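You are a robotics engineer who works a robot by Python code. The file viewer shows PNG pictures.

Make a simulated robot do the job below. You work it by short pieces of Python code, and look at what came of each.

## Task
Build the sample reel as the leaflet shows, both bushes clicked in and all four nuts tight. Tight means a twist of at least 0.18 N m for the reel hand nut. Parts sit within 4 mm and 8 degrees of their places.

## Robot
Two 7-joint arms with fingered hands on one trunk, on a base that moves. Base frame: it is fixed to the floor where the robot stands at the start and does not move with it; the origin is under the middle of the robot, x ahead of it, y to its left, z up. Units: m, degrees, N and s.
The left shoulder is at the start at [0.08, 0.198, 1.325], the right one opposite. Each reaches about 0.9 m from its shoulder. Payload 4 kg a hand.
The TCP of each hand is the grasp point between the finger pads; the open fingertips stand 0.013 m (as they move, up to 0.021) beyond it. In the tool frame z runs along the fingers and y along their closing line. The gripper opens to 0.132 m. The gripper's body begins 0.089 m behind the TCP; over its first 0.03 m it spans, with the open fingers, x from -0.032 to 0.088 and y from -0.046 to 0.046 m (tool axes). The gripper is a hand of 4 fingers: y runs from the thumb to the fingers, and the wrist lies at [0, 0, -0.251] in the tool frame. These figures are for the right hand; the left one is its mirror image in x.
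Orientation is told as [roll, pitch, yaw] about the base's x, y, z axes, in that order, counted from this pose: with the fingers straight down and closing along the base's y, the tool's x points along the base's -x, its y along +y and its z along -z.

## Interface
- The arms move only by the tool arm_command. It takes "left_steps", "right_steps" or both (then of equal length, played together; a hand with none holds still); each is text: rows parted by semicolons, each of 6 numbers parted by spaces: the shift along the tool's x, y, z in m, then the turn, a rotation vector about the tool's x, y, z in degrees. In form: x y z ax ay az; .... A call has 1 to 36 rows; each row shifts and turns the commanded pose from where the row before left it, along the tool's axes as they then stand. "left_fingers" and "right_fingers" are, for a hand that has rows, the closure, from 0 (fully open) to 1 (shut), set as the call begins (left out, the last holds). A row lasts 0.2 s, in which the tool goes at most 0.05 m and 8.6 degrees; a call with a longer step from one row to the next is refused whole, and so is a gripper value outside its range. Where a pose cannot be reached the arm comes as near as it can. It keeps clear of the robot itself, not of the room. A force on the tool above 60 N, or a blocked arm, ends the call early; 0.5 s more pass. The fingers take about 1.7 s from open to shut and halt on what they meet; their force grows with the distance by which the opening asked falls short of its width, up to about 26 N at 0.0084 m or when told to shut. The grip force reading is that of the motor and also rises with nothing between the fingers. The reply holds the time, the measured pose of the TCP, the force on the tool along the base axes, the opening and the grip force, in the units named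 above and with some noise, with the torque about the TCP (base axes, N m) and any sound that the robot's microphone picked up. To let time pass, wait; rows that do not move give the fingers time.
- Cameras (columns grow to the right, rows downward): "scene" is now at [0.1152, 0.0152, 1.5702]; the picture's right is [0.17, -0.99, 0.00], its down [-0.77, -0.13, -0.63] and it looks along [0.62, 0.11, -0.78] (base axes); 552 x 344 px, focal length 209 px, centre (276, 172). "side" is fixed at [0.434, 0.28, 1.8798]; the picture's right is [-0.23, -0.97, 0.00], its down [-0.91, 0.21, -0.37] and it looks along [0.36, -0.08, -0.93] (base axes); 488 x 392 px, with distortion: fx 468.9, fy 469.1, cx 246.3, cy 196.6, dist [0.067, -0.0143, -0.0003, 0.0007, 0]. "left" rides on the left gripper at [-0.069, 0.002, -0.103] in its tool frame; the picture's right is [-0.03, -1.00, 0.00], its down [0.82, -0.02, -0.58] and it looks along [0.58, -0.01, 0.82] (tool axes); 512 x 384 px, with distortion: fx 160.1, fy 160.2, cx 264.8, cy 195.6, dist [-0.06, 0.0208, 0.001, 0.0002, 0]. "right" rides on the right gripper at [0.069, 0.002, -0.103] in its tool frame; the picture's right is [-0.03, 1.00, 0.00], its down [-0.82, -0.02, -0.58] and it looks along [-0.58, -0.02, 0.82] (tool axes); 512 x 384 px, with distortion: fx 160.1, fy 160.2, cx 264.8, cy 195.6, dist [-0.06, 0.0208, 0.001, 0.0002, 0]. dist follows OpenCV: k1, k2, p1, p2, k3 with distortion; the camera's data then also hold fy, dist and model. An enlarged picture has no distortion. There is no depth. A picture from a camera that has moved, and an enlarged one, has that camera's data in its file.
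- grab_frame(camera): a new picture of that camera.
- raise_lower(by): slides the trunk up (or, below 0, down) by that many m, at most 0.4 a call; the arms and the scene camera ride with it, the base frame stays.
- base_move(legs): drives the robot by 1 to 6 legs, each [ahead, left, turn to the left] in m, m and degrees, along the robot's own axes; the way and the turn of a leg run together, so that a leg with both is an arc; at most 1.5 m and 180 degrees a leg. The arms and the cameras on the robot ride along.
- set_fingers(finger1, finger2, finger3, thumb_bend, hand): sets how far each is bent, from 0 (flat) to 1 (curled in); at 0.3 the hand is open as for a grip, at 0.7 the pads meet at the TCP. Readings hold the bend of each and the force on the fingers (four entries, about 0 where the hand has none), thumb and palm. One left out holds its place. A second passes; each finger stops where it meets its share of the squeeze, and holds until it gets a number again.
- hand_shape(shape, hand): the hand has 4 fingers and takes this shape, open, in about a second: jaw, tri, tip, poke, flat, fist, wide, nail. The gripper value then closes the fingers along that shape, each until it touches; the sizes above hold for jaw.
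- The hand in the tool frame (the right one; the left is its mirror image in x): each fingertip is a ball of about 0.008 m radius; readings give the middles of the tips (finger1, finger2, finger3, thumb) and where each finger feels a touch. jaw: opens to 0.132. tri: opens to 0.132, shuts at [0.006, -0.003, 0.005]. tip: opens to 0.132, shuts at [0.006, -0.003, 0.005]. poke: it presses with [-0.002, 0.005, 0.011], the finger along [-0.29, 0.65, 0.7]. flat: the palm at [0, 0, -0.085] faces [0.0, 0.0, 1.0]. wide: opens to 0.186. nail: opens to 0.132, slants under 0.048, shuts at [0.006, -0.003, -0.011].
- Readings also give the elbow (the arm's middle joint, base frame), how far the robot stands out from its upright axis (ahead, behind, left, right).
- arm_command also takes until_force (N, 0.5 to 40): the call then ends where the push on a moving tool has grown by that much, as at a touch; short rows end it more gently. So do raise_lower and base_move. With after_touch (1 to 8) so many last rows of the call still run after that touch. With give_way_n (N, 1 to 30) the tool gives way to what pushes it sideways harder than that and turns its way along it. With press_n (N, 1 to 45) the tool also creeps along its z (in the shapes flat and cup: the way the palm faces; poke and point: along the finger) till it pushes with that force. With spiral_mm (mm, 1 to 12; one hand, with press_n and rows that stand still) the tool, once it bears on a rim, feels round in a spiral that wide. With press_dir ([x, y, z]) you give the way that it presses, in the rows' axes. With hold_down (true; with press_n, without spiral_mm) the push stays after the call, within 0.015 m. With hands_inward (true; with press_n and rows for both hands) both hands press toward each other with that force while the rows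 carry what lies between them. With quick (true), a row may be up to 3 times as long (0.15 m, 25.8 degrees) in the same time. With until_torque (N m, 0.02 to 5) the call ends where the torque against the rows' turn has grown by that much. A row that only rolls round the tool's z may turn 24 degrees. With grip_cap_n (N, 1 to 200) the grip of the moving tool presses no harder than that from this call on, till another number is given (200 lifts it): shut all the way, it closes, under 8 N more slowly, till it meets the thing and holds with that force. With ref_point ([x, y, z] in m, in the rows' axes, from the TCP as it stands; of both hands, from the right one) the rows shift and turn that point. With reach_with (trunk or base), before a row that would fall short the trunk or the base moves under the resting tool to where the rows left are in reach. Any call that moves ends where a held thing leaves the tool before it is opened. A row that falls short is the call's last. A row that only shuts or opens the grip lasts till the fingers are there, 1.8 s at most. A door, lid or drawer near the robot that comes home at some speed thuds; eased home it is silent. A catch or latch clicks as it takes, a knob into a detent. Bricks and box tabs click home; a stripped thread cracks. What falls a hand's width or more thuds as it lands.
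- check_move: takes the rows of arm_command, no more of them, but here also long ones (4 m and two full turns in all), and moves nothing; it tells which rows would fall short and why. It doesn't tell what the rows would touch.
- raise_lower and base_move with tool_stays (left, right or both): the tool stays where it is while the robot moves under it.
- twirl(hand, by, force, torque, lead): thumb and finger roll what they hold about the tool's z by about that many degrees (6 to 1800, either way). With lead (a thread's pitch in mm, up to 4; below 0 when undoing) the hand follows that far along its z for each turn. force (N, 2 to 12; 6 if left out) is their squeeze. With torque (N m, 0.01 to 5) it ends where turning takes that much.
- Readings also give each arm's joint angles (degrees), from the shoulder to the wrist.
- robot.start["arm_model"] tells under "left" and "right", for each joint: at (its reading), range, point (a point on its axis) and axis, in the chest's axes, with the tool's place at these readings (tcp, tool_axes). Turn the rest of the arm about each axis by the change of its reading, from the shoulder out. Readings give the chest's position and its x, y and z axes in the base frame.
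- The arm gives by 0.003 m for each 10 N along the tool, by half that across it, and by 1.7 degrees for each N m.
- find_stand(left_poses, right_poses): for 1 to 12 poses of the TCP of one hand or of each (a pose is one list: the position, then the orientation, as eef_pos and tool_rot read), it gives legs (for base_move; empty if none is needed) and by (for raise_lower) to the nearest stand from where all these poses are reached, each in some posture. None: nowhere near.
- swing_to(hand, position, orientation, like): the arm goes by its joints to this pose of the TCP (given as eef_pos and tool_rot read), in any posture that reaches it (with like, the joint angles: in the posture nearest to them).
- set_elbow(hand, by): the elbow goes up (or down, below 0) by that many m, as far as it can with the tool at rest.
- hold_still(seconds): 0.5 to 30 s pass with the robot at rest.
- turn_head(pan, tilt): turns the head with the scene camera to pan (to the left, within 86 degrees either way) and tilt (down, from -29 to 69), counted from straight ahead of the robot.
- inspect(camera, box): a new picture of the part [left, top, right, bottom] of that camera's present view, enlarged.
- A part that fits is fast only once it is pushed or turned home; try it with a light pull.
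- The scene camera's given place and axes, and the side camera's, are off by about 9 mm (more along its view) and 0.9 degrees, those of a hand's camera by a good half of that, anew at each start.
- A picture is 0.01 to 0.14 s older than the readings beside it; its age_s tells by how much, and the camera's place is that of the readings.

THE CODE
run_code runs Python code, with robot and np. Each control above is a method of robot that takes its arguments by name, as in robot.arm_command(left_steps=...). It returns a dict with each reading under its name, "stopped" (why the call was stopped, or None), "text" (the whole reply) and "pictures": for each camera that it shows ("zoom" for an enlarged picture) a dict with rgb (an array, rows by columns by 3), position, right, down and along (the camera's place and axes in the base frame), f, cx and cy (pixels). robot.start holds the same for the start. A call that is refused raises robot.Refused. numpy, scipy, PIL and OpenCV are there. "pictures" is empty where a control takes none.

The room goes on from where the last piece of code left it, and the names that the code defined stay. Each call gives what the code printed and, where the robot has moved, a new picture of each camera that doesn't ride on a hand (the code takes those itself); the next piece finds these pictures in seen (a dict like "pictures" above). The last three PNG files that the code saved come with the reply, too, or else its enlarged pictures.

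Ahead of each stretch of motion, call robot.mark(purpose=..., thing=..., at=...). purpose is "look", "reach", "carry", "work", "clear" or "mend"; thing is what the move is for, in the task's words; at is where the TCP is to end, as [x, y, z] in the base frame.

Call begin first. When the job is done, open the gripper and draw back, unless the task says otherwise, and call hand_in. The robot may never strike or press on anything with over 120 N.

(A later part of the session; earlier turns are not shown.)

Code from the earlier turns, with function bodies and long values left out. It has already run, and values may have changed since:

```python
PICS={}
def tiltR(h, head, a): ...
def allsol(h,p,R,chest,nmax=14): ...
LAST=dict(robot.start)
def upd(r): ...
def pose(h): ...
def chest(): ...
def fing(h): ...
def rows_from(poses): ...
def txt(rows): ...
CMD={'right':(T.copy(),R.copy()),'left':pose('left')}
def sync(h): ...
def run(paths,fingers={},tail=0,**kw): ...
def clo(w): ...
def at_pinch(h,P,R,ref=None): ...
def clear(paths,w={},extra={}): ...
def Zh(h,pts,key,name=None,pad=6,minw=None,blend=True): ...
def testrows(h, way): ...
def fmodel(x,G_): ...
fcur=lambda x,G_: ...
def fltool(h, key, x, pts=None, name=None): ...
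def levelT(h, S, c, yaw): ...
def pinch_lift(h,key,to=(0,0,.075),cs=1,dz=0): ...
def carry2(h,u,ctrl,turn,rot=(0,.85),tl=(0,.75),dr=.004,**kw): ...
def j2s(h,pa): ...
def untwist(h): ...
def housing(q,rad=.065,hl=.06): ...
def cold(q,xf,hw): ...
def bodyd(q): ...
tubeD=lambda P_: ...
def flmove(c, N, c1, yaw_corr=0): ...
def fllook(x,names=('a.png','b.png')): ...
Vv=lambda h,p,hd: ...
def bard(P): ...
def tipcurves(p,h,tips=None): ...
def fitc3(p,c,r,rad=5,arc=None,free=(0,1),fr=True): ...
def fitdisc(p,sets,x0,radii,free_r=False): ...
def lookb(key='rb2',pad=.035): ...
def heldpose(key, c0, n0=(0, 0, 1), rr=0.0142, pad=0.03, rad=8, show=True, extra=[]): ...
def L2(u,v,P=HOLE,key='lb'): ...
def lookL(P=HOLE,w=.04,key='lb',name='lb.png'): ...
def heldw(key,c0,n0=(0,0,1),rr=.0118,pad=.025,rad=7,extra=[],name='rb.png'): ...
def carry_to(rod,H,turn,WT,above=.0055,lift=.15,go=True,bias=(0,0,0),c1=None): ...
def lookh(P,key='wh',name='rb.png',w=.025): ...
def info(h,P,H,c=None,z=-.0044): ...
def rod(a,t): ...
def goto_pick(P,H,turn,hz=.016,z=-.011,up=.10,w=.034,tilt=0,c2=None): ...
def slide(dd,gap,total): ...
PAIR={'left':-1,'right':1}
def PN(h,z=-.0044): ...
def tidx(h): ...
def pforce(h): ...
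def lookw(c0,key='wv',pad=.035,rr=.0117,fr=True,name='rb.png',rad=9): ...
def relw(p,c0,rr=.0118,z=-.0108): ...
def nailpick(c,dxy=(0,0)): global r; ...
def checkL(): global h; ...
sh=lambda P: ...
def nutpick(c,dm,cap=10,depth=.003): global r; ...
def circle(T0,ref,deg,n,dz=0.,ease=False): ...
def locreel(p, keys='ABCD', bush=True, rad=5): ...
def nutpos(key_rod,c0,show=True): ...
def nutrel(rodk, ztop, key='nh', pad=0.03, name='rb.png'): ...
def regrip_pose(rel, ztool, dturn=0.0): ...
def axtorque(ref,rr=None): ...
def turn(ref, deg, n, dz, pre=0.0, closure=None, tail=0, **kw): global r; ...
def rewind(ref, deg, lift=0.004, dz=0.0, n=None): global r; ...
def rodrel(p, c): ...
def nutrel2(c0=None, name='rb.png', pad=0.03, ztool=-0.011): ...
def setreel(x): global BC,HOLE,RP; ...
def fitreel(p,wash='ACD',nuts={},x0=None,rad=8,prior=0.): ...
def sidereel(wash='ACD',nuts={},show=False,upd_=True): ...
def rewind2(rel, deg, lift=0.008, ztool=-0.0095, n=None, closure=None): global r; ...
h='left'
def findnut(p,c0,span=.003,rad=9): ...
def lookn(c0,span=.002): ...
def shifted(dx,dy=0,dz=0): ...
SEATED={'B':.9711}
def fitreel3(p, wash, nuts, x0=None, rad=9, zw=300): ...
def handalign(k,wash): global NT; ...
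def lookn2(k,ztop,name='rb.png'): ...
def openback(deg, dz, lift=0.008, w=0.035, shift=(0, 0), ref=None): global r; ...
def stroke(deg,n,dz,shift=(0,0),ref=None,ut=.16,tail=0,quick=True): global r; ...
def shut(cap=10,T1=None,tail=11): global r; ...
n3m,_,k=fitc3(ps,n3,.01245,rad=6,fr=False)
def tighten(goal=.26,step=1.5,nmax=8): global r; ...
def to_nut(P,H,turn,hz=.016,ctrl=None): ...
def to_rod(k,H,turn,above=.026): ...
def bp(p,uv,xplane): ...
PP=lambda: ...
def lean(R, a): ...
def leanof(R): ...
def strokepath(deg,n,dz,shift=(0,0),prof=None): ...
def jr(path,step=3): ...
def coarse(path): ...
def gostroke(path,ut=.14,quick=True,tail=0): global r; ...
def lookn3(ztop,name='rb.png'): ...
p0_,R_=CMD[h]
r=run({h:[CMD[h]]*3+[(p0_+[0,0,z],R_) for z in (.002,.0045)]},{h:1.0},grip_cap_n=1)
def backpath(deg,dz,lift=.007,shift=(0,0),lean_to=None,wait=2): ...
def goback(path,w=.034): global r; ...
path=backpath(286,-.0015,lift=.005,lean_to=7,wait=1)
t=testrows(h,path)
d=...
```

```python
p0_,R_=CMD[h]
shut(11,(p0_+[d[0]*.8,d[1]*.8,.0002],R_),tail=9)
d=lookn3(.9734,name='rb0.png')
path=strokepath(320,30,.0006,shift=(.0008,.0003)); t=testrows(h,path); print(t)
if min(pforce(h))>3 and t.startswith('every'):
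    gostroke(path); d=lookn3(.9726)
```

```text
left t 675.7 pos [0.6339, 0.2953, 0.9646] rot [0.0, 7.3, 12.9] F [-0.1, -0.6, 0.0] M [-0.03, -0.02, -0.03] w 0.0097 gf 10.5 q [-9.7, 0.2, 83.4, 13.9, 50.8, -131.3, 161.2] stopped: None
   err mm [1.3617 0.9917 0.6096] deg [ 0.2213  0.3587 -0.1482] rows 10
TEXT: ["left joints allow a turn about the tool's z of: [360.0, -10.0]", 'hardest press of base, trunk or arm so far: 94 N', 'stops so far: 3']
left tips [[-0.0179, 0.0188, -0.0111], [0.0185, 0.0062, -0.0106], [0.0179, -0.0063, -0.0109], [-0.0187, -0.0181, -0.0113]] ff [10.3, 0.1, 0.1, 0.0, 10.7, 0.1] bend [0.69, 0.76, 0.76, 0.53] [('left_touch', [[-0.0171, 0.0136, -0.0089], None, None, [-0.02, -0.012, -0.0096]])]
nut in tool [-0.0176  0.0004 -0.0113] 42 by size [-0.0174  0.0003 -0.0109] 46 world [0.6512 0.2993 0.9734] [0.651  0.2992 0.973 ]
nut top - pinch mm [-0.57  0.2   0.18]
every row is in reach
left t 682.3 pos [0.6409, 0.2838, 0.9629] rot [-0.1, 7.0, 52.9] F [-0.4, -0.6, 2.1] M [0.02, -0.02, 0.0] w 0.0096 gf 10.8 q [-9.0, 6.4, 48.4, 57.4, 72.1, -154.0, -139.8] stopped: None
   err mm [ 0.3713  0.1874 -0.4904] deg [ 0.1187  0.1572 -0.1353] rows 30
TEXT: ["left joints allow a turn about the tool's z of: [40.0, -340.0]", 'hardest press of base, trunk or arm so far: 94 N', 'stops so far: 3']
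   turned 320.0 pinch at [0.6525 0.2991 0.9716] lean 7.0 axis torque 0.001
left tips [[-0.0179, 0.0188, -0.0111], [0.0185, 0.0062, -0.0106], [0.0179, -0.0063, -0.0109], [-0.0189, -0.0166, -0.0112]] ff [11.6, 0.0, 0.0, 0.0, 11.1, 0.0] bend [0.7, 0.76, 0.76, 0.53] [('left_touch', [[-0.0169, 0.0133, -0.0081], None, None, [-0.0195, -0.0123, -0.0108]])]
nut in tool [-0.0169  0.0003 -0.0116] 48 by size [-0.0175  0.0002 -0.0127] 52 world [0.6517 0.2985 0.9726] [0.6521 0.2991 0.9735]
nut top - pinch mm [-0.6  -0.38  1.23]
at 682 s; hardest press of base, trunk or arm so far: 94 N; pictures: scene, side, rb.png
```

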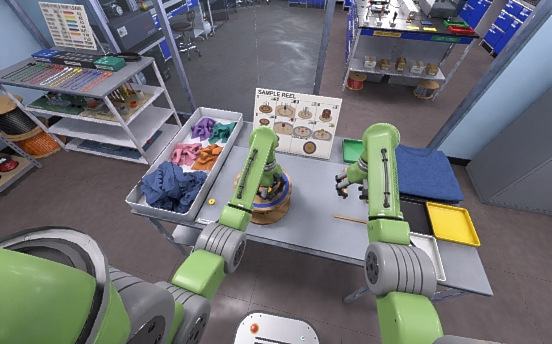

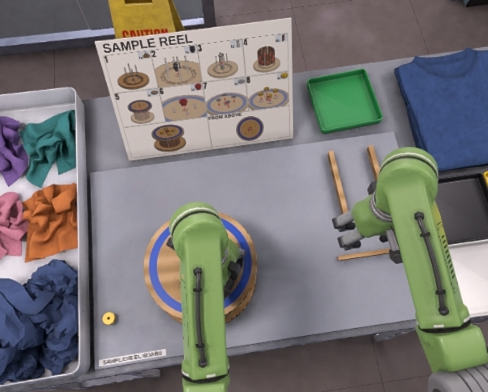

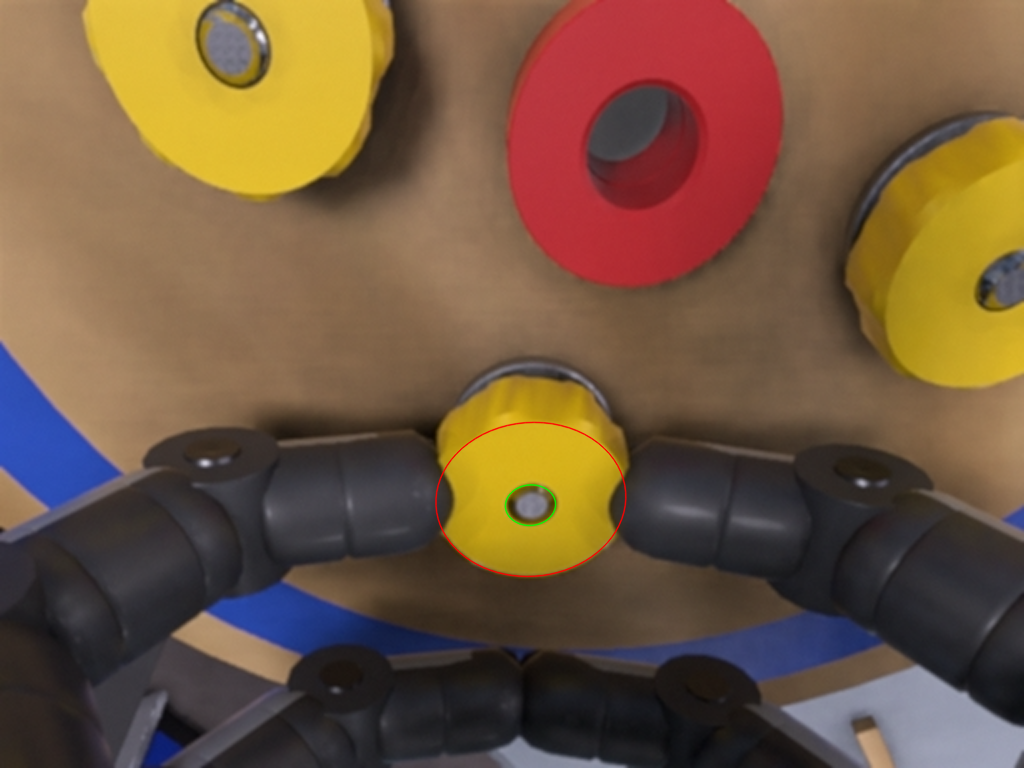

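```python
path=backpath(320,.0002,shift=(-.0008,-.0003)); t=testrows(h,path); print(t)
goback(path); d=lookn3(.9726,name='rb0.png')
if np.linalg.norm(d[:2])<.003 and abs(d[2])<.002:
    p0_,R_=CMD[h]
    shut(11,(p0_+[d[0]*.5,d[1]*.5,0],R_),tail=9)
    path=strokepath(320,30,.0006,shift=(.0008,.0003)); t=testrows(h,path); print(t)
    if min(pforce(h))>3 and t.startswith('every'):
        gostroke(path); d=lookn3(.9717)
```

```text
every row is in reach
left t 687.3 pos [0.6337, 0.2952, 0.9641] rot [-0.2, 7.1, 13.5] F [-0.9, 0.3, 0.1] M [0.0, 0.02, 0.01] w 0.0347 gf 0.0 q [-9.6, -0.1, 81.8, 16.0, 50.7, -130.9, 161.4] stopped: None
   err mm [1.1617 0.8917 0.5096] deg [0.0722 0.1197 0.4768] rows 17
TEXT: ["left joints allow a turn about the tool's z of: [360.0, -10.0]", 'hardest press of base, trunk or arm so far: 94 N', 'stops so far: 3']
   pinch at [0.6524 0.2997 0.9728] lean 7.1
nut in tool [-0.017   0.0003 -0.0116] 46 by size [-0.0172  0.0003 -0.012 ] 47 world [0.6511 0.299  0.9726] [0.6514 0.2991 0.9729]
nut top - pinch mm [-0.86  0.13  0.89]
left t 690.0 pos [0.6321, 0.2937, 0.9646] rot [-0.3, 7.1, 13.3] F [-1.0, -1.1, -0.3] M [-0.03, 0.01, -0.04] w 0.0105 gf 10.8 q [-9.7, -0.3, 81.9, 16.0, 50.8, -131.0, 161.3] stopped: None
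   err mm [-0.0084 -0.6715  1.0096] deg [-0.0243  0.097   0.2891] rows 10
TEXT: ["left joints allow a turn about the tool's z of: [360.0, -10.0]", 'hardest press of base, trunk or arm so far: 94 N', 'stops so far: 3']
left tips [[-0.0174, 0.0193, -0.0111], [0.0183, 0.0059, -0.0124], [0.0179, -0.0054, -0.0125], [-0.0182, -0.0165, -0.0104]] ff [9.8, 0.0, 0.1, 0.0, 10.4, 0.1] bend [0.69, 0.76, 0.76, 0.54] [('left_touch', [[-0.0171, 0.0138, -0.0091], None, None, [-0.0197, -0.0123, -0.0101]])]
every row is in reach
left t 696.5 pos [0.6391, 0.283, 0.9614] rot [-0.1, 6.9, 53.1] F [0.2, -2.1, 2.5] M [0.04, 0.01, -0.04] w 0.0099 gf 11.5 q [-9.0, 6.8, 46.8, 58.9, 72.9, -154.9, -138.9] stopped: None
   err mm [-0.9989 -0.6759 -1.5904] deg [0.1983 0.0973 0.0649] rows 30
TEXT: ["left joints allow a turn about the tool's z of: [40.0, -340.0]", 'hardest press of base, trunk or arm so far: 94 N', 'stops so far: 3']
   turned 320.2 pinch at [0.6506 0.2984 0.9702] lean 6.9 axis torque -0.013
left tips [[-0.0174, 0.0193, -0.0111], [0.0178, 0.0055, -0.012], [0.0179, -0.0054, -0.0125], [-0.0182, -0.0165, -0.0104]] ff [10.5, 0.0, 0.1, 0.1, 12.0, 0.1] bend [0.7, 0.76, 0.76, 0.53] [('left_touch', [[-0.0176, 0.012, -0.0095], None, None, [-0.0196, -0.0118, -0.0096]])]
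nut in tool [-0.0171  0.0001 -0.0122] 46 by size [-0.0177  0.0002 -0.0132] 52 world [0.6508 0.2983 0.9717] [0.6511 0.2989 0.9726]
nut top - pinch mm [-0.35 -0.19  1.73]
at 696 s; hardest press of base, trunk or arm so far: 94 N; pictures: scene, side, rb.png
```

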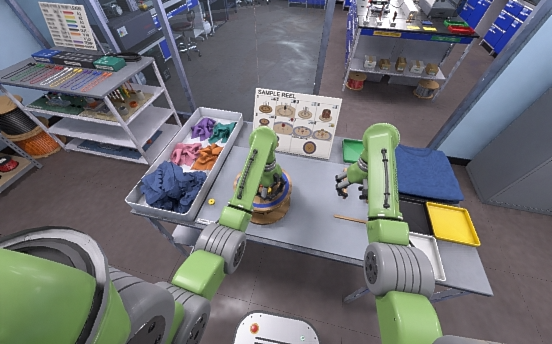

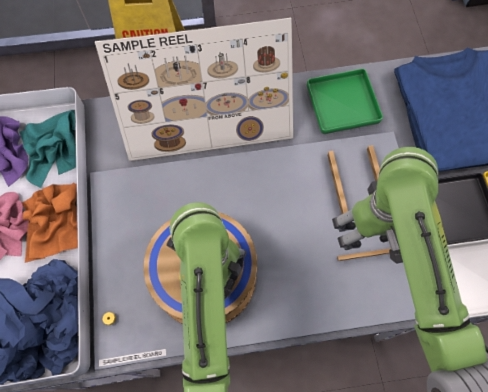

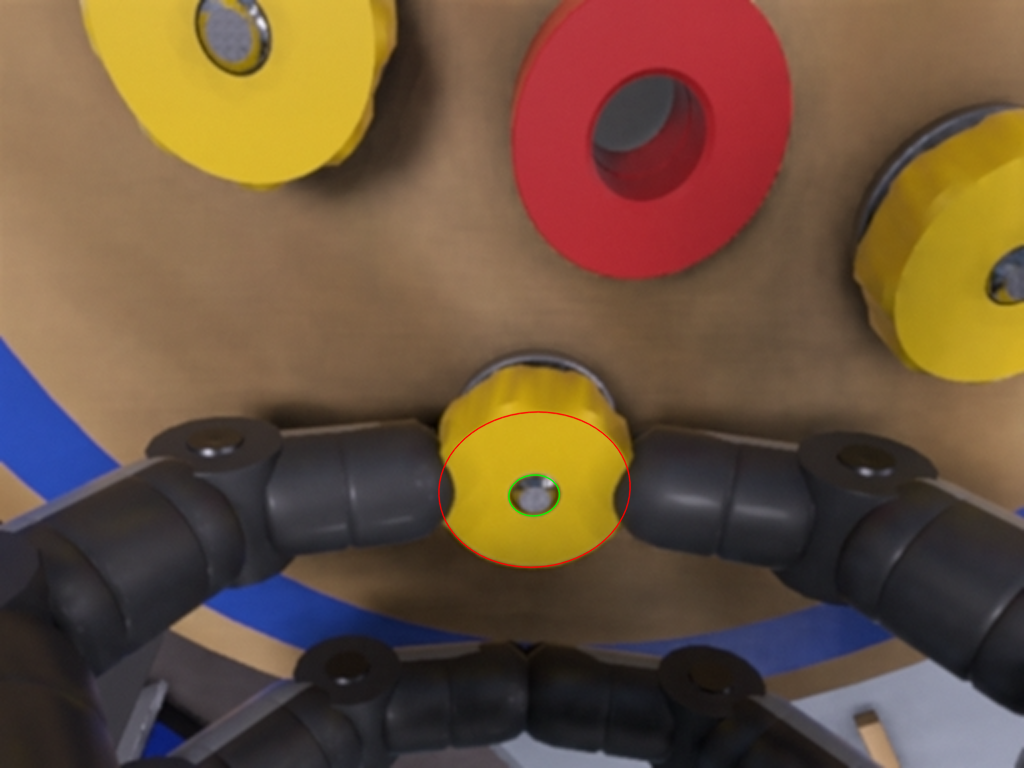

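```python
path=backpath(320,.0004,shift=(-.0006,-.0001)); t=testrows(h,path); print(t)
goback(path); d=lookn3(.9717,name='rb0.png')
if np.linalg.norm(d[:2])<.003 and abs(d[2])<.002:
    p0_,R_=CMD[h]
    shut(13,(p0_+[d[0]*.4,d[1]*.4,0],R_),tail=9)
    path=strokepath(310,36,.0001,shift=(.0008,.0003)); t=testrows(h,path); print(t)
    if min(pforce(h))>3 and t.startswith('every'):
        gostroke(path); d=lookn3(.9711)
```

```text
every row is in reach
left t 701.6 pos [0.6327, 0.2958, 0.9634] rot [-0.2, 7.1, 13.1] F [0.3, 0.6, -0.8] M [0.05, -0.01, 0.0] w 0.0338 gf 0.0 q [-9.6, -0.4, 81.8, 16.2, 50.4, -130.8, 161.0] stopped: None
   err mm [0.3916 1.2285 0.0096] deg [0.0726 0.1195 0.0768] rows 17
TEXT: ["left joints allow a turn about the tool's z of: [360.0, -10.0]", 'hardest press of base, trunk or arm so far: 94 N', 'stops so far: 3']
   pinch at [0.6514 0.3002 0.9721] lean 7.1
nut in tool [-0.0172 -0.0013 -0.0106] 43 by size [-0.0174 -0.0012 -0.011 ] 38 world [0.6509 0.2984 0.9717] [0.6511 0.2985 0.972 ]
nut top - pinch mm [-0.42 -1.37 -0.11]
left t 704.1 pos [0.6331, 0.2956, 0.9635] rot [-0.1, 7.0, 12.7] F [-0.5, -0.3, 0.4] M [0.02, 0.03, -0.03] w 0.0099 gf 13.2 q [-9.7, -0.7, 82.1, 16.3, 50.4, -130.8, 160.8] stopped: None
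   err mm [0.9579 1.5764 0.1096] deg [ 0.192   0.0438 -0.3353] rows 10
TEXT: ["left joints allow a turn about the tool's z of: [360.0, -10.0]", 'hardest press of base, trunk or arm so far: 94 N', 'stops so far: 3']
left tips [[-0.0174, 0.018, -0.0098], [0.018, 0.0066, -0.0119], [0.0175, -0.0045, -0.0119], [-0.0183, -0.0177, -0.0121]] ff [12.0, 0.1, 0.0, 0.0, 12.1, 0.0] bend [0.7, 0.76, 0.76, 0.53] [('left_touch', [[-0.0172, 0.0125, -0.0091], None, None, [-0.0197, -0.0129, -0.0104]])]
every row is in reach
left t 710.3 pos [0.6702, 0.2937, 0.9626] rot [-0.4, 6.6, 161.6] F [1.2, -2.0, 0.5] M [0.0, 0.01, 0.06] w 0.0093 gf 13.1 q [-10.2, 2.7, 50.6, 61.1, 52.5, -137.2, -45.8] stopped: stopped in row 25 (left hand): the torque grew by the amount asked; the commanded pose is now the measured one
   err mm [27.2226 12.1372 -0.6904] deg [ 0.4635  0.0664 98.6005] rows 36
TEXT: ["left joints allow a turn about the tool's z of: [140.0, -230.0]", 'hardest press of base, trunk or arm so far: 94 N', 'stops so far: 3', 'stopped in row 25 (left hand): the torque grew by the amount asked; the commanded pose is now the measured one']
   turned 211.1 pinch at [0.652  0.2997 0.9715] lean 6.6 axis torque 0.031
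left tips [[-0.0174, 0.018, -0.0098], [0.018, 0.0066, -0.0119], [0.0175, -0.0045, -0.0119], [-0.0183, -0.0178, -0.0107]] ff [13.4, 0.1, 0.1, 0.1, 11.6, 0.1] bend [0.7, 0.76, 0.76, 0.54] [('left_touch', [[-0.0166, 0.0132, -0.009], None, None, [-0.0193, -0.0121, -0.0108]])]
nut in tool [-0.0175 -0.0003 -0.011 ] 49 by size [-0.0173 -0.0004 -0.0104] 56 world [0.6527 0.3003 0.9711] [0.6531 0.3003 0.9705]
nut top - pinch mm [ 0.71  0.11 -0.25]
at 710 s; hardest press of base, trunk or arm so far: 94 N; pictures: scene, side, rb.png
```

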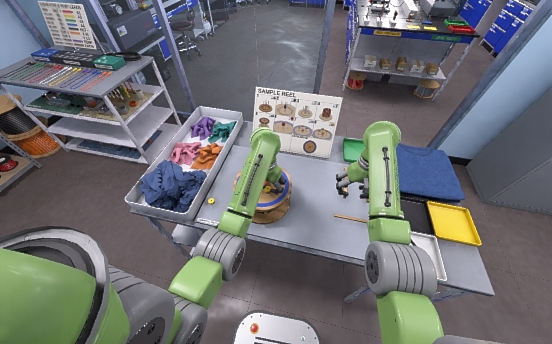

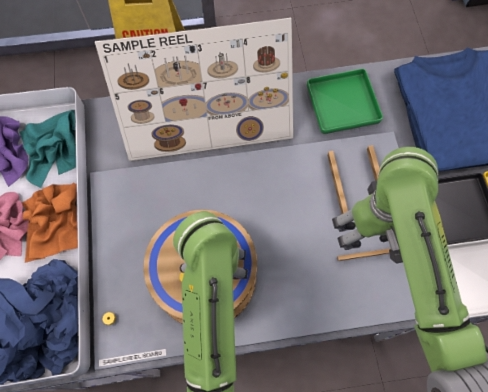

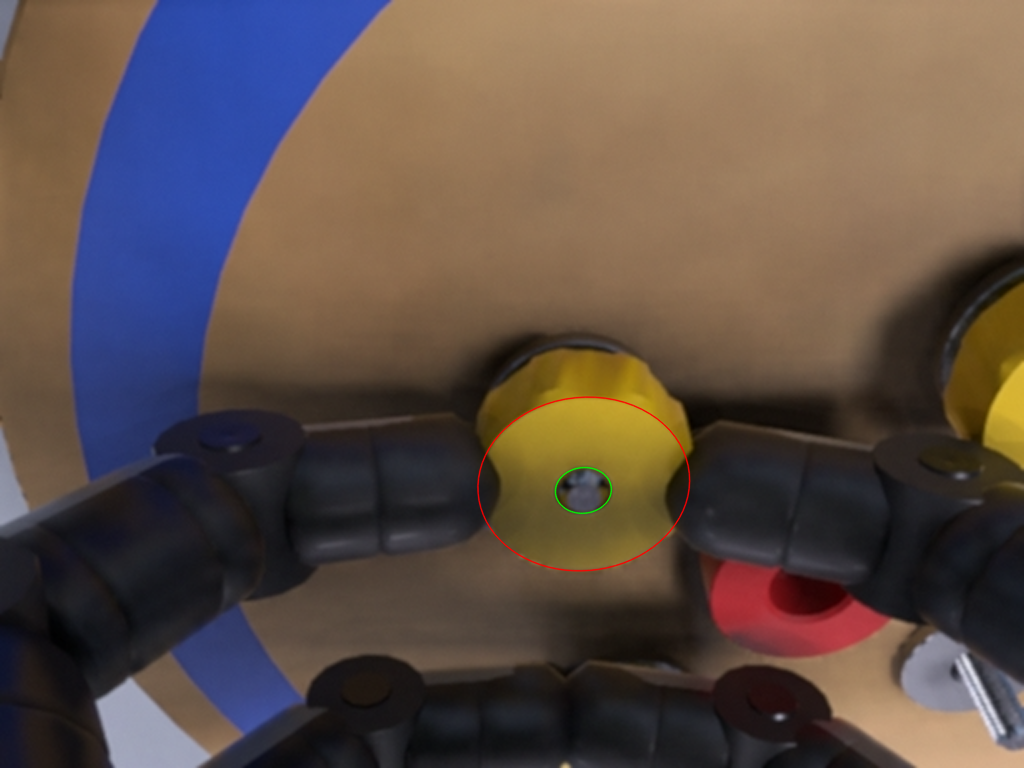

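```python
def tighten(steps,goal=.26,cap=None):
    global r
    vals=[]
    for i,stp in enumerate(steps):
        n=max(1,int(np.ceil(stp/2.6))); path=strokepath(stp,n,0.); rows=rows_from(path)+[np.zeros(6)]
        kw=dict(grip_cap_n=cap) if cap and i==0 else {}
        r=upd(robot.arm_command(**{h+'_steps':txt(rows)},**kw)); CMD[h]=path[-1]
        ex=[l for l in r['text'].split('\n') if not l.startswith(('left','right','clock','trunk','robot x','stands','chest','head','hardest','stops'))]
        t=axtorque(PP()); vals.append(t); print(r['clock'],'yaw',r[h+'_tool_rot'][2],'axis torque',round(t,3),'M',r[h+'_moment'],'F',r[h+'_contact_force'],'ff',r[h+'_finger forces'],ex)
        if r['stopped']: sync(h)
        if r['stopped'] or ex or t>goal: break
    return vals
robot.mark(purpose='work',thing='reel hand nut',at=list(strokepath(18,1,0)[-1][0]))
v=tighten([7,4,2.5,2.5,2,2],.26,cap=15); fing(h)
d=lookn3(.9711)
```

```text
711.2 yaw 154.9 axis torque 0.127 M [-0.02, 0.07, 0.14] F [0.6, -1.0, 2.2] ff [15.1, 0.0, 0.0, 0.1, 14.2, 0.0] []
711.9 yaw 150.9 axis torque 0.221 M [-0.01, 0.05, 0.23] F [-0.1, -0.5, 0.6] ff [15.2, 0.0, 0.0, 0.0, 13.6, 0.1] []
712.4 yaw 148.6 axis torque 0.183 M [-0.07, 0.0, 0.22] F [-1.4, -1.4, -0.6] ff [15.1, 0.0, 0.0, 0.0, 13.8, 0.0] []
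713.1 yaw 145.6 axis torque 0.227 M [-0.05, -0.05, 0.27] F [-0.6, -2.3, 0.1] ff [15.3, 0.1, 0.3, 0.0, 13.4, 0.1] []
713.6 yaw 144.1 axis torque 0.233 M [-0.03, -0.01, 0.27] F [-0.1, -2.3, 0.9] ff [15.2, 0.1, 0.8, 0.0, 12.9, 0.0] []
714.1 yaw 142.1 axis torque 0.243 M [-0.02, -0.02, 0.25] F [0.6, -0.9, 1.9] ff [15.2, 0.1, 1.4, 0.0, 14.3, 0.1] []
left tips [[-0.0174, 0.018, -0.0098], [0.0178, 0.0049, -0.0127], [0.0175, -0.0045, -0.0119], [-0.0184, -0.0175, -0.0112]] ff [15.2, 0.1, 1.4, 0.0, 14.3, 0.1] bend [0.7, 0.76, 0.76, 0.54] [('left_touch', [[-0.02, 0.0127, -0.0098], None, [0.0178, -0.0274, -0.0067], [-0.0183, -0.0119, -0.0103]])]
nut in tool [-0.0176 -0.     -0.0108] 50 by size [-0.0177 -0.     -0.0111] 51 world [0.6529 0.2997 0.9711] [0.6528 0.2998 0.9713]
nut top - pinch mm [ 0.27 -0.16  0.01]
at 714 s; hardest press of base, trunk or arm so far: 94 N; pictures: scene, side, rb.png
```

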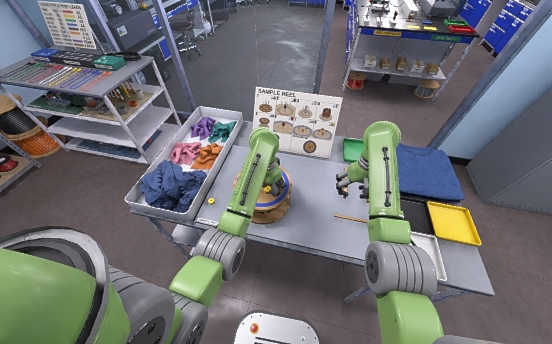

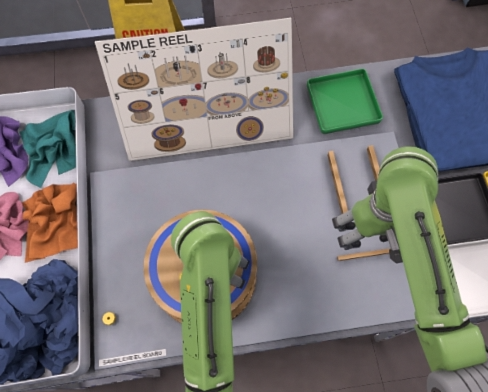

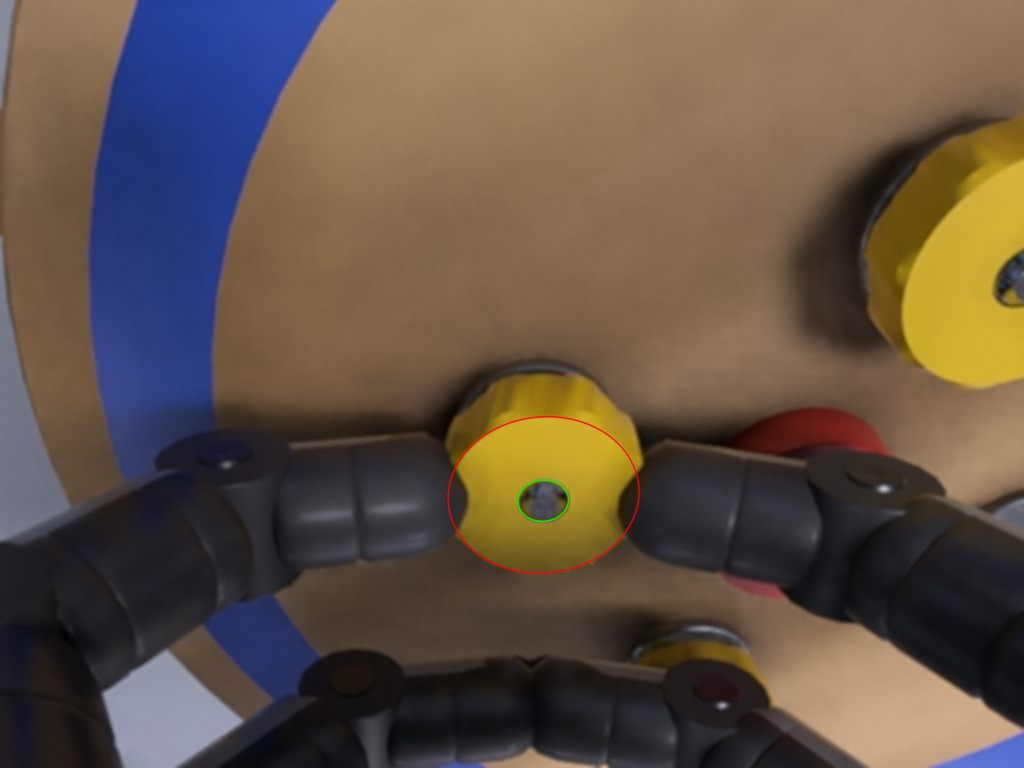

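```python
a0=leanof(CMD[h][1])
path=strokepath(3,3,0.,prof=([0,2,3],[a0,a0+3.5,a0+3.5]))
r=run({h:path},tail=1); print(round(axtorque(PP()),3)); fing(h)
if axtorque(PP())<.26: v=tighten([2,2,2],.26); fing(h)
```

```text
left t 715.0 pos [0.6676, 0.2863, 0.9632] rot [-0.4, 10.5, 139.2] F [-0.9, -0.5, 1.1] M [-0.02, 0.05, 0.24] w 0.0089 gf 15.0 q [-8.8, 1.3, 48.0, 66.8, 56.4, -135.9, -68.9] stopped: None
   err mm [ 0.8051 -0.4272 -0.5853] deg [-0.2657 -0.2991  0.6242] rows 4
TEXT: ["left joints allow a turn about the tool's z of: [110.0, -260.0]", 'hardest press of base, trunk or arm so far: 94 N', 'stops so far: 3']
0.221
left tips [[-0.0174, 0.018, -0.0098], [0.0178, 0.0049, -0.0127], [0.0175, -0.0045, -0.0119], [-0.0184, -0.0175, -0.0112]] ff [16.3, 0.0, 0.0, 0.0, 14.5, 0.0] bend [0.7, 0.76, 0.76, 0.54] [('left_touch', [[-0.0208, 0.0129, -0.0076], None, None, [-0.0177, -0.0113, -0.0102]])]
715.5 yaw 137.0 axis torque 0.193 M [-0.01, 0.03, 0.24] F [-2.2, -1.2, 0.1] ff [16.1, 0.0, 0.0, 0.0, 14.3, 0.0] []
716.0 yaw 134.9 axis torque 0.254 M [-0.05, 0.04, 0.29] F [-1.5, -1.1, -0.4] ff [16.0, 0.0, 0.1, 0.0, 14.0, 0.0] []
716.7 yaw 133.1 axis torque 0.246 M [-0.03, 0.03, 0.26] F [-0.9, -0.1, 0.3] ff [15.5, 0.0, 0.0, 0.0, 15.3, 0.0] []
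left tips [[-0.0174, 0.018, -0.0098], [0.0178, 0.0049, -0.0127], [0.0175, -0.0045, -0.0119], [-0.0184, -0.0175, -0.0112]] ff [15.5, 0.0, 0.0, 0.0, 15.3, 0.0] bend [0.7, 0.76, 0.76, 0.54] [('left_touch', [[-0.021, 0.0121, -0.0078], None, None, [-0.0186, -0.012, -0.0104]])]
at 717 s; hardest press of base, trunk or arm so far: 94 N; pictures: scene, side
```

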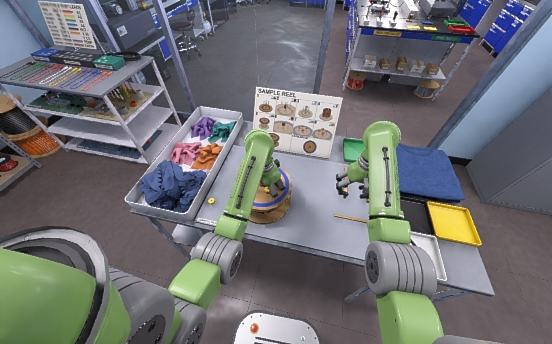

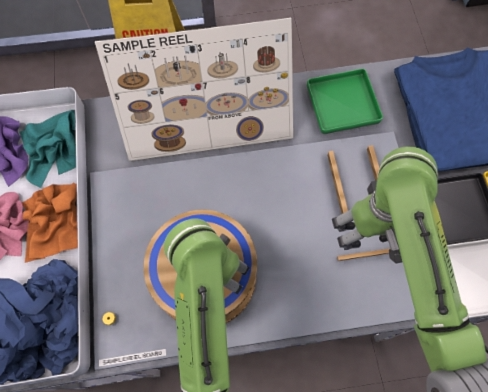

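```python
p0_,R_=CMD[h]
robot.mark(purpose='clear',thing='reel hand nut',at=list(p0_+[0,0,.005]))
r=run({h:[CMD[h]]*3+[(p0_+[0,0,z],R_) for z in (.002,.005)]},{h:1.0},grip_cap_n=1); fing(h)
SEATED['C']=.9711
PAIR['left']=-1
for H in (-94,-105,-112,-120,-128):
    T=at_pinch(h,n3m,tiltR(h,H,0),PN(h,-.014)); print(H,info(h,n3m,H,z=-.014)); clear({h:[T]},{h:.036})
```

```text
left t 717.9 pos [0.6651, 0.2864, 0.9703] rot [-0.3, 10.4, 132.7] F [-1.1, -2.3, 0.8] M [0.02, 0.01, 0.04] w 0.0099 gf 1.8 q [-8.4, 1.8, 48.7, 66.1, 59.3, -138.3, -73.5] stopped: None
   err mm [-0.261   1.1474  1.5147] deg [-0.2898 -0.1283  0.1064] rows 4
TEXT: ["left joints allow a turn about the tool's z of: [110.0, -260.0]", 'hardest press of base, trunk or arm so far: 94 N', 'stops so far: 3']
left tips [[-0.0174, 0.018, -0.0098], [0.0189, 0.007, -0.0105], [0.0179, -0.0059, -0.0102], [-0.0184, -0.0175, -0.0112]] ff [2.4, 0.1, 0.0, 0.0, 1.1, 0.1] bend [0.69, 0.75, 0.75, 0.54] [('left_touch', [[-0.022, 0.0134, -0.0043], None, None, [-0.0191, -0.0117, -0.005]])]
-94 H-94 j1=18 j2[0,33] j5[28,44] j6[-125,-93] j7[6,23] body[92,175]
left wrist range [  36. -112.   15.] [  36. -112.   15.] end [  18.    3.   46.   42.   36. -112.   15.]
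clear mm {('l', 'board'): (-13, 0, 0), ('l', 'bin'): (33, 0, 10), ('l', 'top'): (4, 0, 33), ('l', 'staves'): (47, 0, 33)} rows 0
-105 H-105 j1=18 j2[-1,26] j5[28,44] j6[-125,-93] j7[-5,11] body[88,157]
left wrist range [  36. -112.    4.] [  36. -112.    4.] end [  18.    2.   49.   41.   36. -112.    4.]
clear mm {('l', 'board'): (-13, 0, 0), ('l', 'base'): (46, 0, 15), ('l', 'bin'): (23, 0, 10), ('l', 'top'): (13, 0, 33)} rows 0
-112 H-112 j1=18 j2[-1,30] j5[28,46] j6[-128,-93] j7[-12,6] body[88,168]
left wrist range [  36. -112.   -3.] [  36. -112.   -3.] end [  18.    2.   49.   41.   36. -112.   -3.]
clear mm {('l', 'board'): (-13, 0, 0), ('l', 'base'): (44, 0, 15), ('l', 'bin'): (17, 0, 10), ('l', 'top'): (21, 0, 33)} rows 0
-120 H-120 j1=18 j2[-3,27] j5[28,46] j6[-128,-93] j7[-20,-3] body[84,160]
left wrist range [  38. -114.  -11.] [  38. -114.  -11.] end [  18.    2.   46.   46.   38. -114.  -11.]
clear mm {('l', 'board'): (-13, 0, 0), ('l', 'base'): (42, 0, 16), ('l', 'bin'): (11, 0, 10), ('l', 'top'): (32, 0, 33)} rows 0
-128 H-128 j1=18 j2[-3,24] j5[28,46] j6[-128,-93] j7[-28,-11] body[84,152]
left wrist range [  38. -114.  -19.] [  38. -114.  -19.] end [  18.    2.   46.   46.   38. -114.  -19.]
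clear mm {('l', 'board'): (-13, 0, 0), ('l', 'base'): (41, 0, 16), ('l', 'bin'): (4, 0, 10), ('l', 'top'): (43, 0, 33)} rows 0
at 718 s; hardest press of base, trunk or arm so far: 94 N; pictures: scene, side
```

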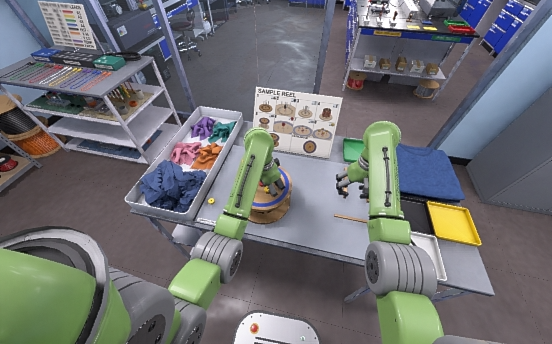

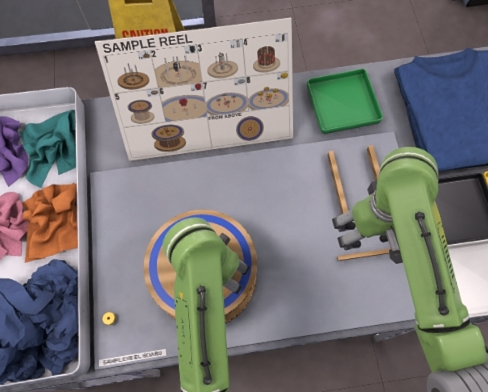

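```python
ref=PN(h,-.011); cur=CMD[h][0]+CMD[h][1]@ref; Pw=n3m+[0,0,.016]; u=Pw-cur; u[2]=0
path=to_nut(n3m,-111,116,ctrl=[cur+[0,0,.05],cur+u*.25+[0,0,.035],cur+u*1.12+[0,0,.06],Pw+[0,0,.11]])
print(np.round([T_[0]+T_[1]@[-.018,0,-.011] for T_ in path[:8]],3))
```

```text
24 every row is in reach
left upper arm margin mm: likely [ 99.  99.  96.  97.  89.  85.  82.  79.  80.  81.  81.  80.  84.  82.  82.  81.  85.  86.  84.  84.  88.  92.  97. 101.] worst [64. 64. 65. 62. 59. 55. 52. 53. 55. 55. 56. 60. 64. 64. 67. 71. 72. 76. 80. 79. 81. 81. 84. 84.]
left wrist range [  39. -150.  -61.] [  67. -116.   16.] end [  18.   -1.   58.   38.   39. -116.   -0.]
clear mm {('l', 'board'): (22, 20, 0), ('l', 'rods'): (26, 1, 21), ('l', 'bin'): (22, 20, 9), ('l', 'top'): (26, 20, 33), ('l', 'staves'): (46, 0, 14)} rows 20
[[0.676 0.274 0.983]
 [0.676 0.274 0.989]
 [0.675 0.282 1.003]
 [0.672 0.298 1.011]
 [0.67  0.314 1.015]
 [0.668 0.33  1.018]
 [0.665 0.347 1.019]
 [0.663 0.363 1.02 ]
 [0.66  0.379 1.02 ]
 [0.658 0.395 1.019]
 [0.655 0.411 1.018]
 [0.653 0.427 1.017]
 [0.651 0.443 1.015]
 [0.648 0.459 1.011]
 [0.646 0.475 1.007]
 [0.644 0.491 1.001]
 [0.641 0.507 0.993]
 [0.639 0.524 0.979]
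 [0.636 0.54  0.95 ]
 [0.636 0.544 0.919]
 [0.636 0.544 0.895]
 [0.636 0.544 0.877]
 [0.636 0.544 0.867]
 [0.636 0.544 0.863]]
[[0.652 0.3   0.976]
 [0.652 0.3   0.982]
 [0.651 0.308 0.997]
 [0.646 0.321 1.005]
 [0.64  0.334 1.01 ]
 [0.636 0.346 1.013]
 [0.631 0.358 1.014]
 [0.628 0.369 1.016]]
at 718 s; hardest press of base, trunk or arm so far: 94 N; pictures: scene, side
```

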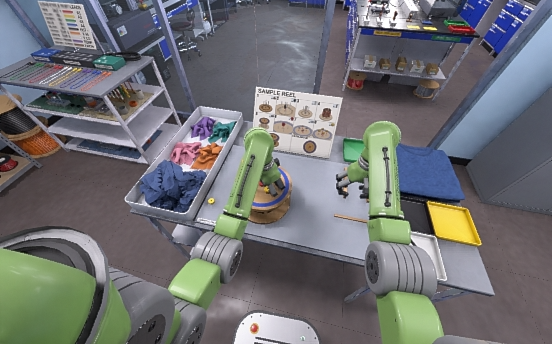

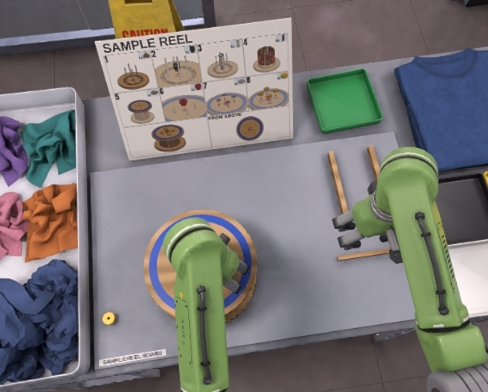

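```python
ps_old=PICS.get('ns')
robot.mark(purpose='reach',thing='reel hand nut',at=list(path[-1][0]))
r=run({h:[path[0]]*2+path},{h:clo(.036)},grip_cap_n=12)
a,b,c=lookn(n3m,.003)
x=sidereel('A',SEATED,show=True)
```

```text
left t 724.6 pos [0.6301, 0.5278, 0.8524] rot [0.2, -0.2, -111.0] F [0.0, 0.4, -0.7] M [0.03, 0.04, 0.01] w 0.0366 gf 0.1 q [18.4, -0.8, 53.2, 42.2, 39.0, -116.0, -0.6] stopped: None
   err mm [0.8818 0.738  0.2   ] deg [-0.2584 -0.115   0.0003] rows 25
TEXT: ["left joints allow a turn about the tool's z of: [180.0, -180.0]", 'hardest press of base, trunk or arm so far: 94 N', 'stops so far: 3']
nut in tool [ 0.0196 -0.0006  0.0055] 43 by size [ 0.0185 -0.0005  0.004 ] 64 world [0.6362 0.5459 0.8472] [0.636  0.5449 0.8487]
reel shift mm [-0.6  -2.68] turn deg -1.55 inl 281 / 360
at 725 s; hardest press of base, trunk or arm so far: 94 N; pictures: scene, side, rb.png, sb.png
```

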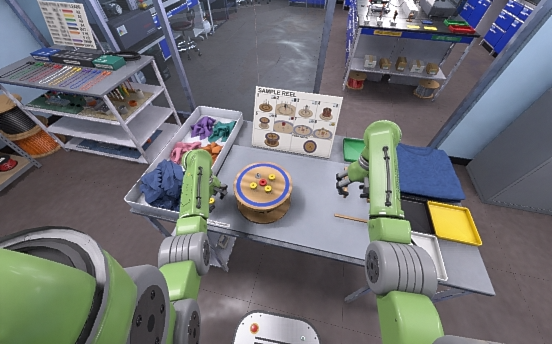

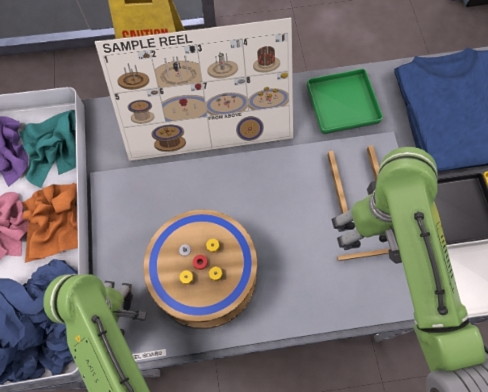

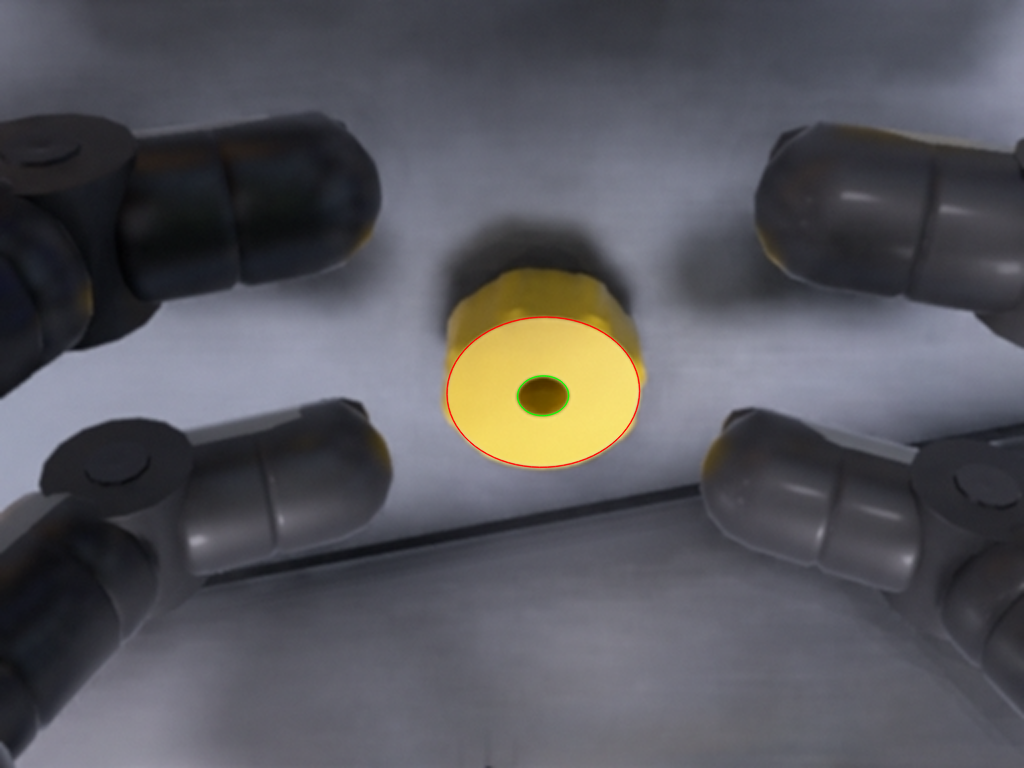

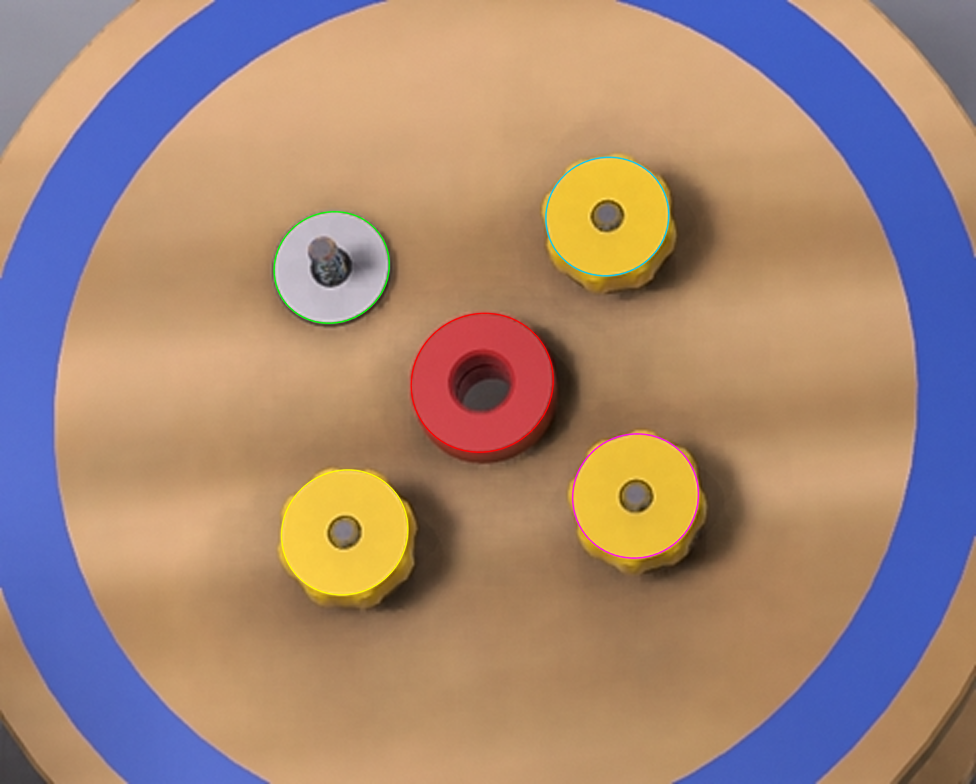

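```python
rel=(a+b)/2; T1=regrip_pose(rel,-.0145); p0_=CMD[h][0]; d=T1[0]-p0_
robot.mark(purpose='reach',thing='reel hand nut',at=list(T1[0]))
r=run({h:[CMD[h]]+[(p0_+d*[1,1,t],T1[1]) for t in (.3,.7,1)]},until_force=6)
a,b,c=lookn(c)
```

```text
left t 725.8 pos [0.6302, 0.529, 0.8334] rot [0.2, -0.2, -111.0] F [-0.3, 0.0, 0.2] M [-0.01, 0.01, 0.02] w 0.0366 gf 0.1 q [18.5, 0.5, 49.9, 41.6, 36.9, -112.0, -2.7] stopped: None
   err mm [1.087  0.749  0.4433] deg [-0.2584 -0.115   0.0003] rows 3
TEXT: ["left joints allow a turn about the tool's z of: [170.0, -180.0]", 'hardest press of base, trunk or arm so far: 94 N', 'stops so far: 3']
nut in tool [ 0.0189  0.0002 -0.0141] 40 by size [ 0.0179  0.0003 -0.0153] 65 world [0.6362 0.5461 0.8472] [0.6359 0.5451 0.8484]
at 726 s; hardest press of base, trunk or arm so far: 94 N; pictures: scene, side, rb.png
```

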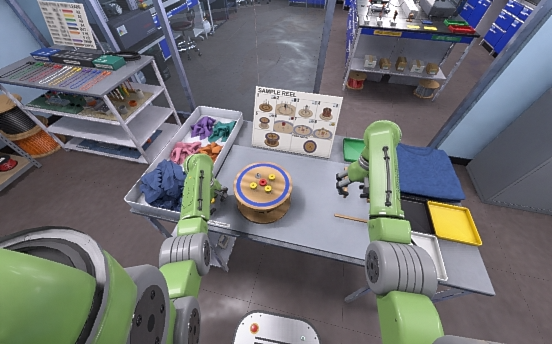

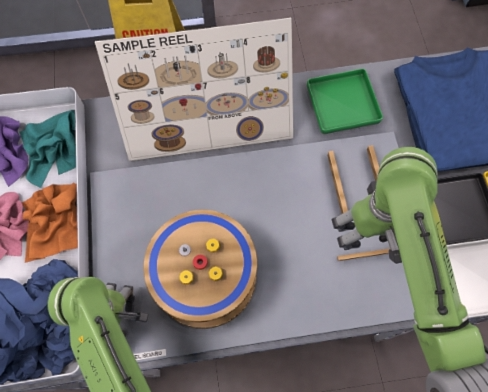

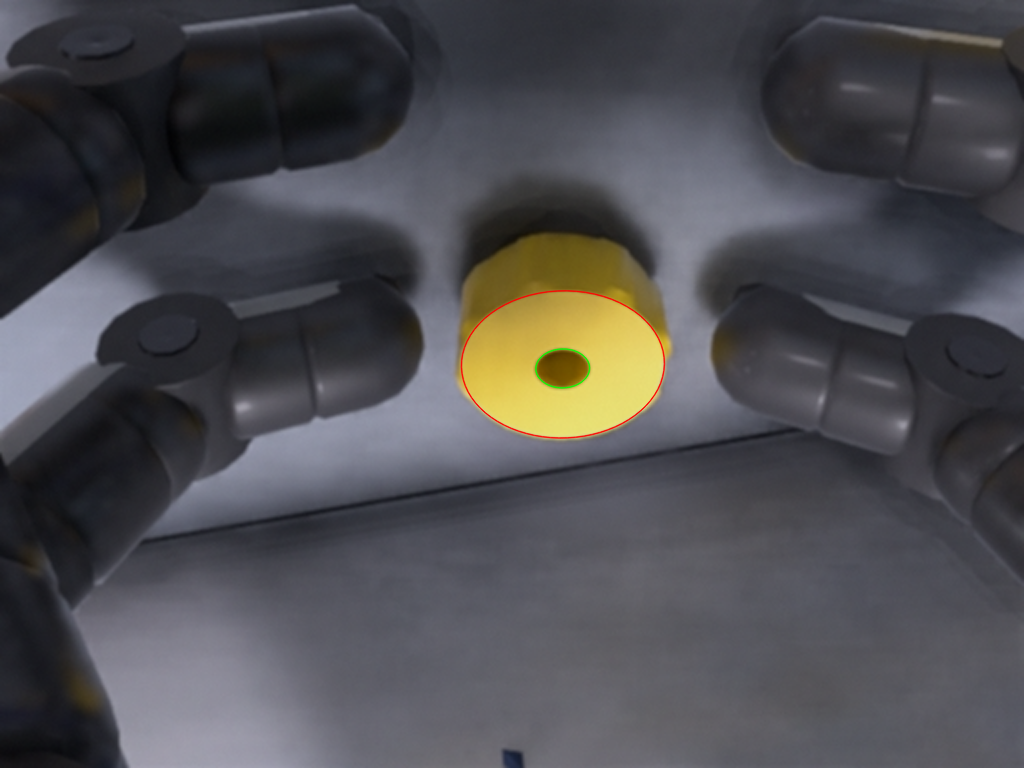

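```python
shut(12,tail=11)
a,b,c=lookn(c); NT=(a+b)/2; print(NT)
path=to_rod('A',14,125,above=.024)
```

```text
left t 733.2 pos [0.6304, 0.5289, 0.8335] rot [0.2, -0.2, -111.0] F [0.2, 0.4, 0.0] M [-0.01, 0.0, -0.01] w 0.007 gf 12.1 q [18.4, 0.5, 49.9, 41.6, 36.9, -112.0, -2.7] stopped: None
   err mm [1.287  0.649  0.5433] deg [-0.2584 -0.115   0.0003] rows 12
TEXT: ["left joints allow a turn about the tool's z of: [170.0, -180.0]", 'hardest press of base, trunk or arm so far: 94 N', 'stops so far: 3']
left tips [[-0.0191, 0.0034, -0.0123], [0.0178, 0.0172, -0.0123], [0.0181, -0.0187, -0.0125], [-0.0194, -0.0075, -0.0123]] ff [0.1, 9.7, 9.8, 0.0, 0.1, 0.0] bend [0.77, 0.7, 0.7, 0.85] [('left_touch', [None, [0.0183, 0.0129, -0.012], [0.0187, -0.0122, -0.0122], None])]
nut in tool [ 0.0206 -0.0011 -0.014 ] 28 by size [ 0.0177 -0.0003 -0.0168] 58 world [0.6357 0.5482 0.8472] [0.6354 0.5451 0.8499]
[ 0.0192 -0.0007 -0.0154]
24 every row is in reach
left upper arm margin mm: likely [ 92.  92.  88.  88.  84.  82.  83.  86.  94.  95. 100. 109. 115. 122. 128. 134. 144. 149. 155. 162. 165. 169. 164. 164.] worst [ 84.  84.  80.  80.  79.  80.  83.  86.  90.  95. 100. 109. 115. 118. 124. 134. 139. 149. 150. 158. 161. 165. 164. 164.]
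left wrist range [  41. -148.    2.] [  60. -121.  154.] end [  -3.   23.   56.   24.   47. -130.  154.]
clear mm {('l', 'board'): (16, 0, 0), ('l', 'rods'): (10, 21, 0), ('l', 'bin'): (19, 0, 10), ('l', 'top'): (24, 0, 33), ('l', 'staves'): (28, 21, 21)} rows 21
[[0.635 0.546 0.848 0.226]
 [0.635 0.546 0.853 0.226]
 [0.635 0.547 0.866 0.226]
 [0.635 0.547 0.887 0.226]
 [0.636 0.546 0.917 0.225]
 [0.637 0.541 0.95  0.22 ]
 [0.64  0.534 0.972 0.212]
 [0.644 0.525 0.987 0.203]
 [0.648 0.515 0.998 0.193]
 [0.652 0.505 1.006 0.182]
 [0.657 0.494 1.012 0.17 ]
 [0.661 0.482 1.016 0.158]
 [0.666 0.47  1.02  0.145]
 [0.671 0.457 1.022 0.132]
 [0.677 0.444 1.023 0.119]
 [0.682 0.431 1.024 0.105]
 [0.688 0.417 1.023 0.092]
 [0.693 0.403 1.022 0.078]
 [0.699 0.39  1.02  0.066]
 [0.705 0.376 1.017 0.055]
 [0.709 0.364 1.012 0.047]
 [0.712 0.356 1.007 0.043]
 [0.714 0.352 1.    0.041]
 [0.714 0.351 0.996 0.041]]
at 735 s; hardest press of base, trunk or arm so far: 94 N; pictures: scene, side, rb.png
```

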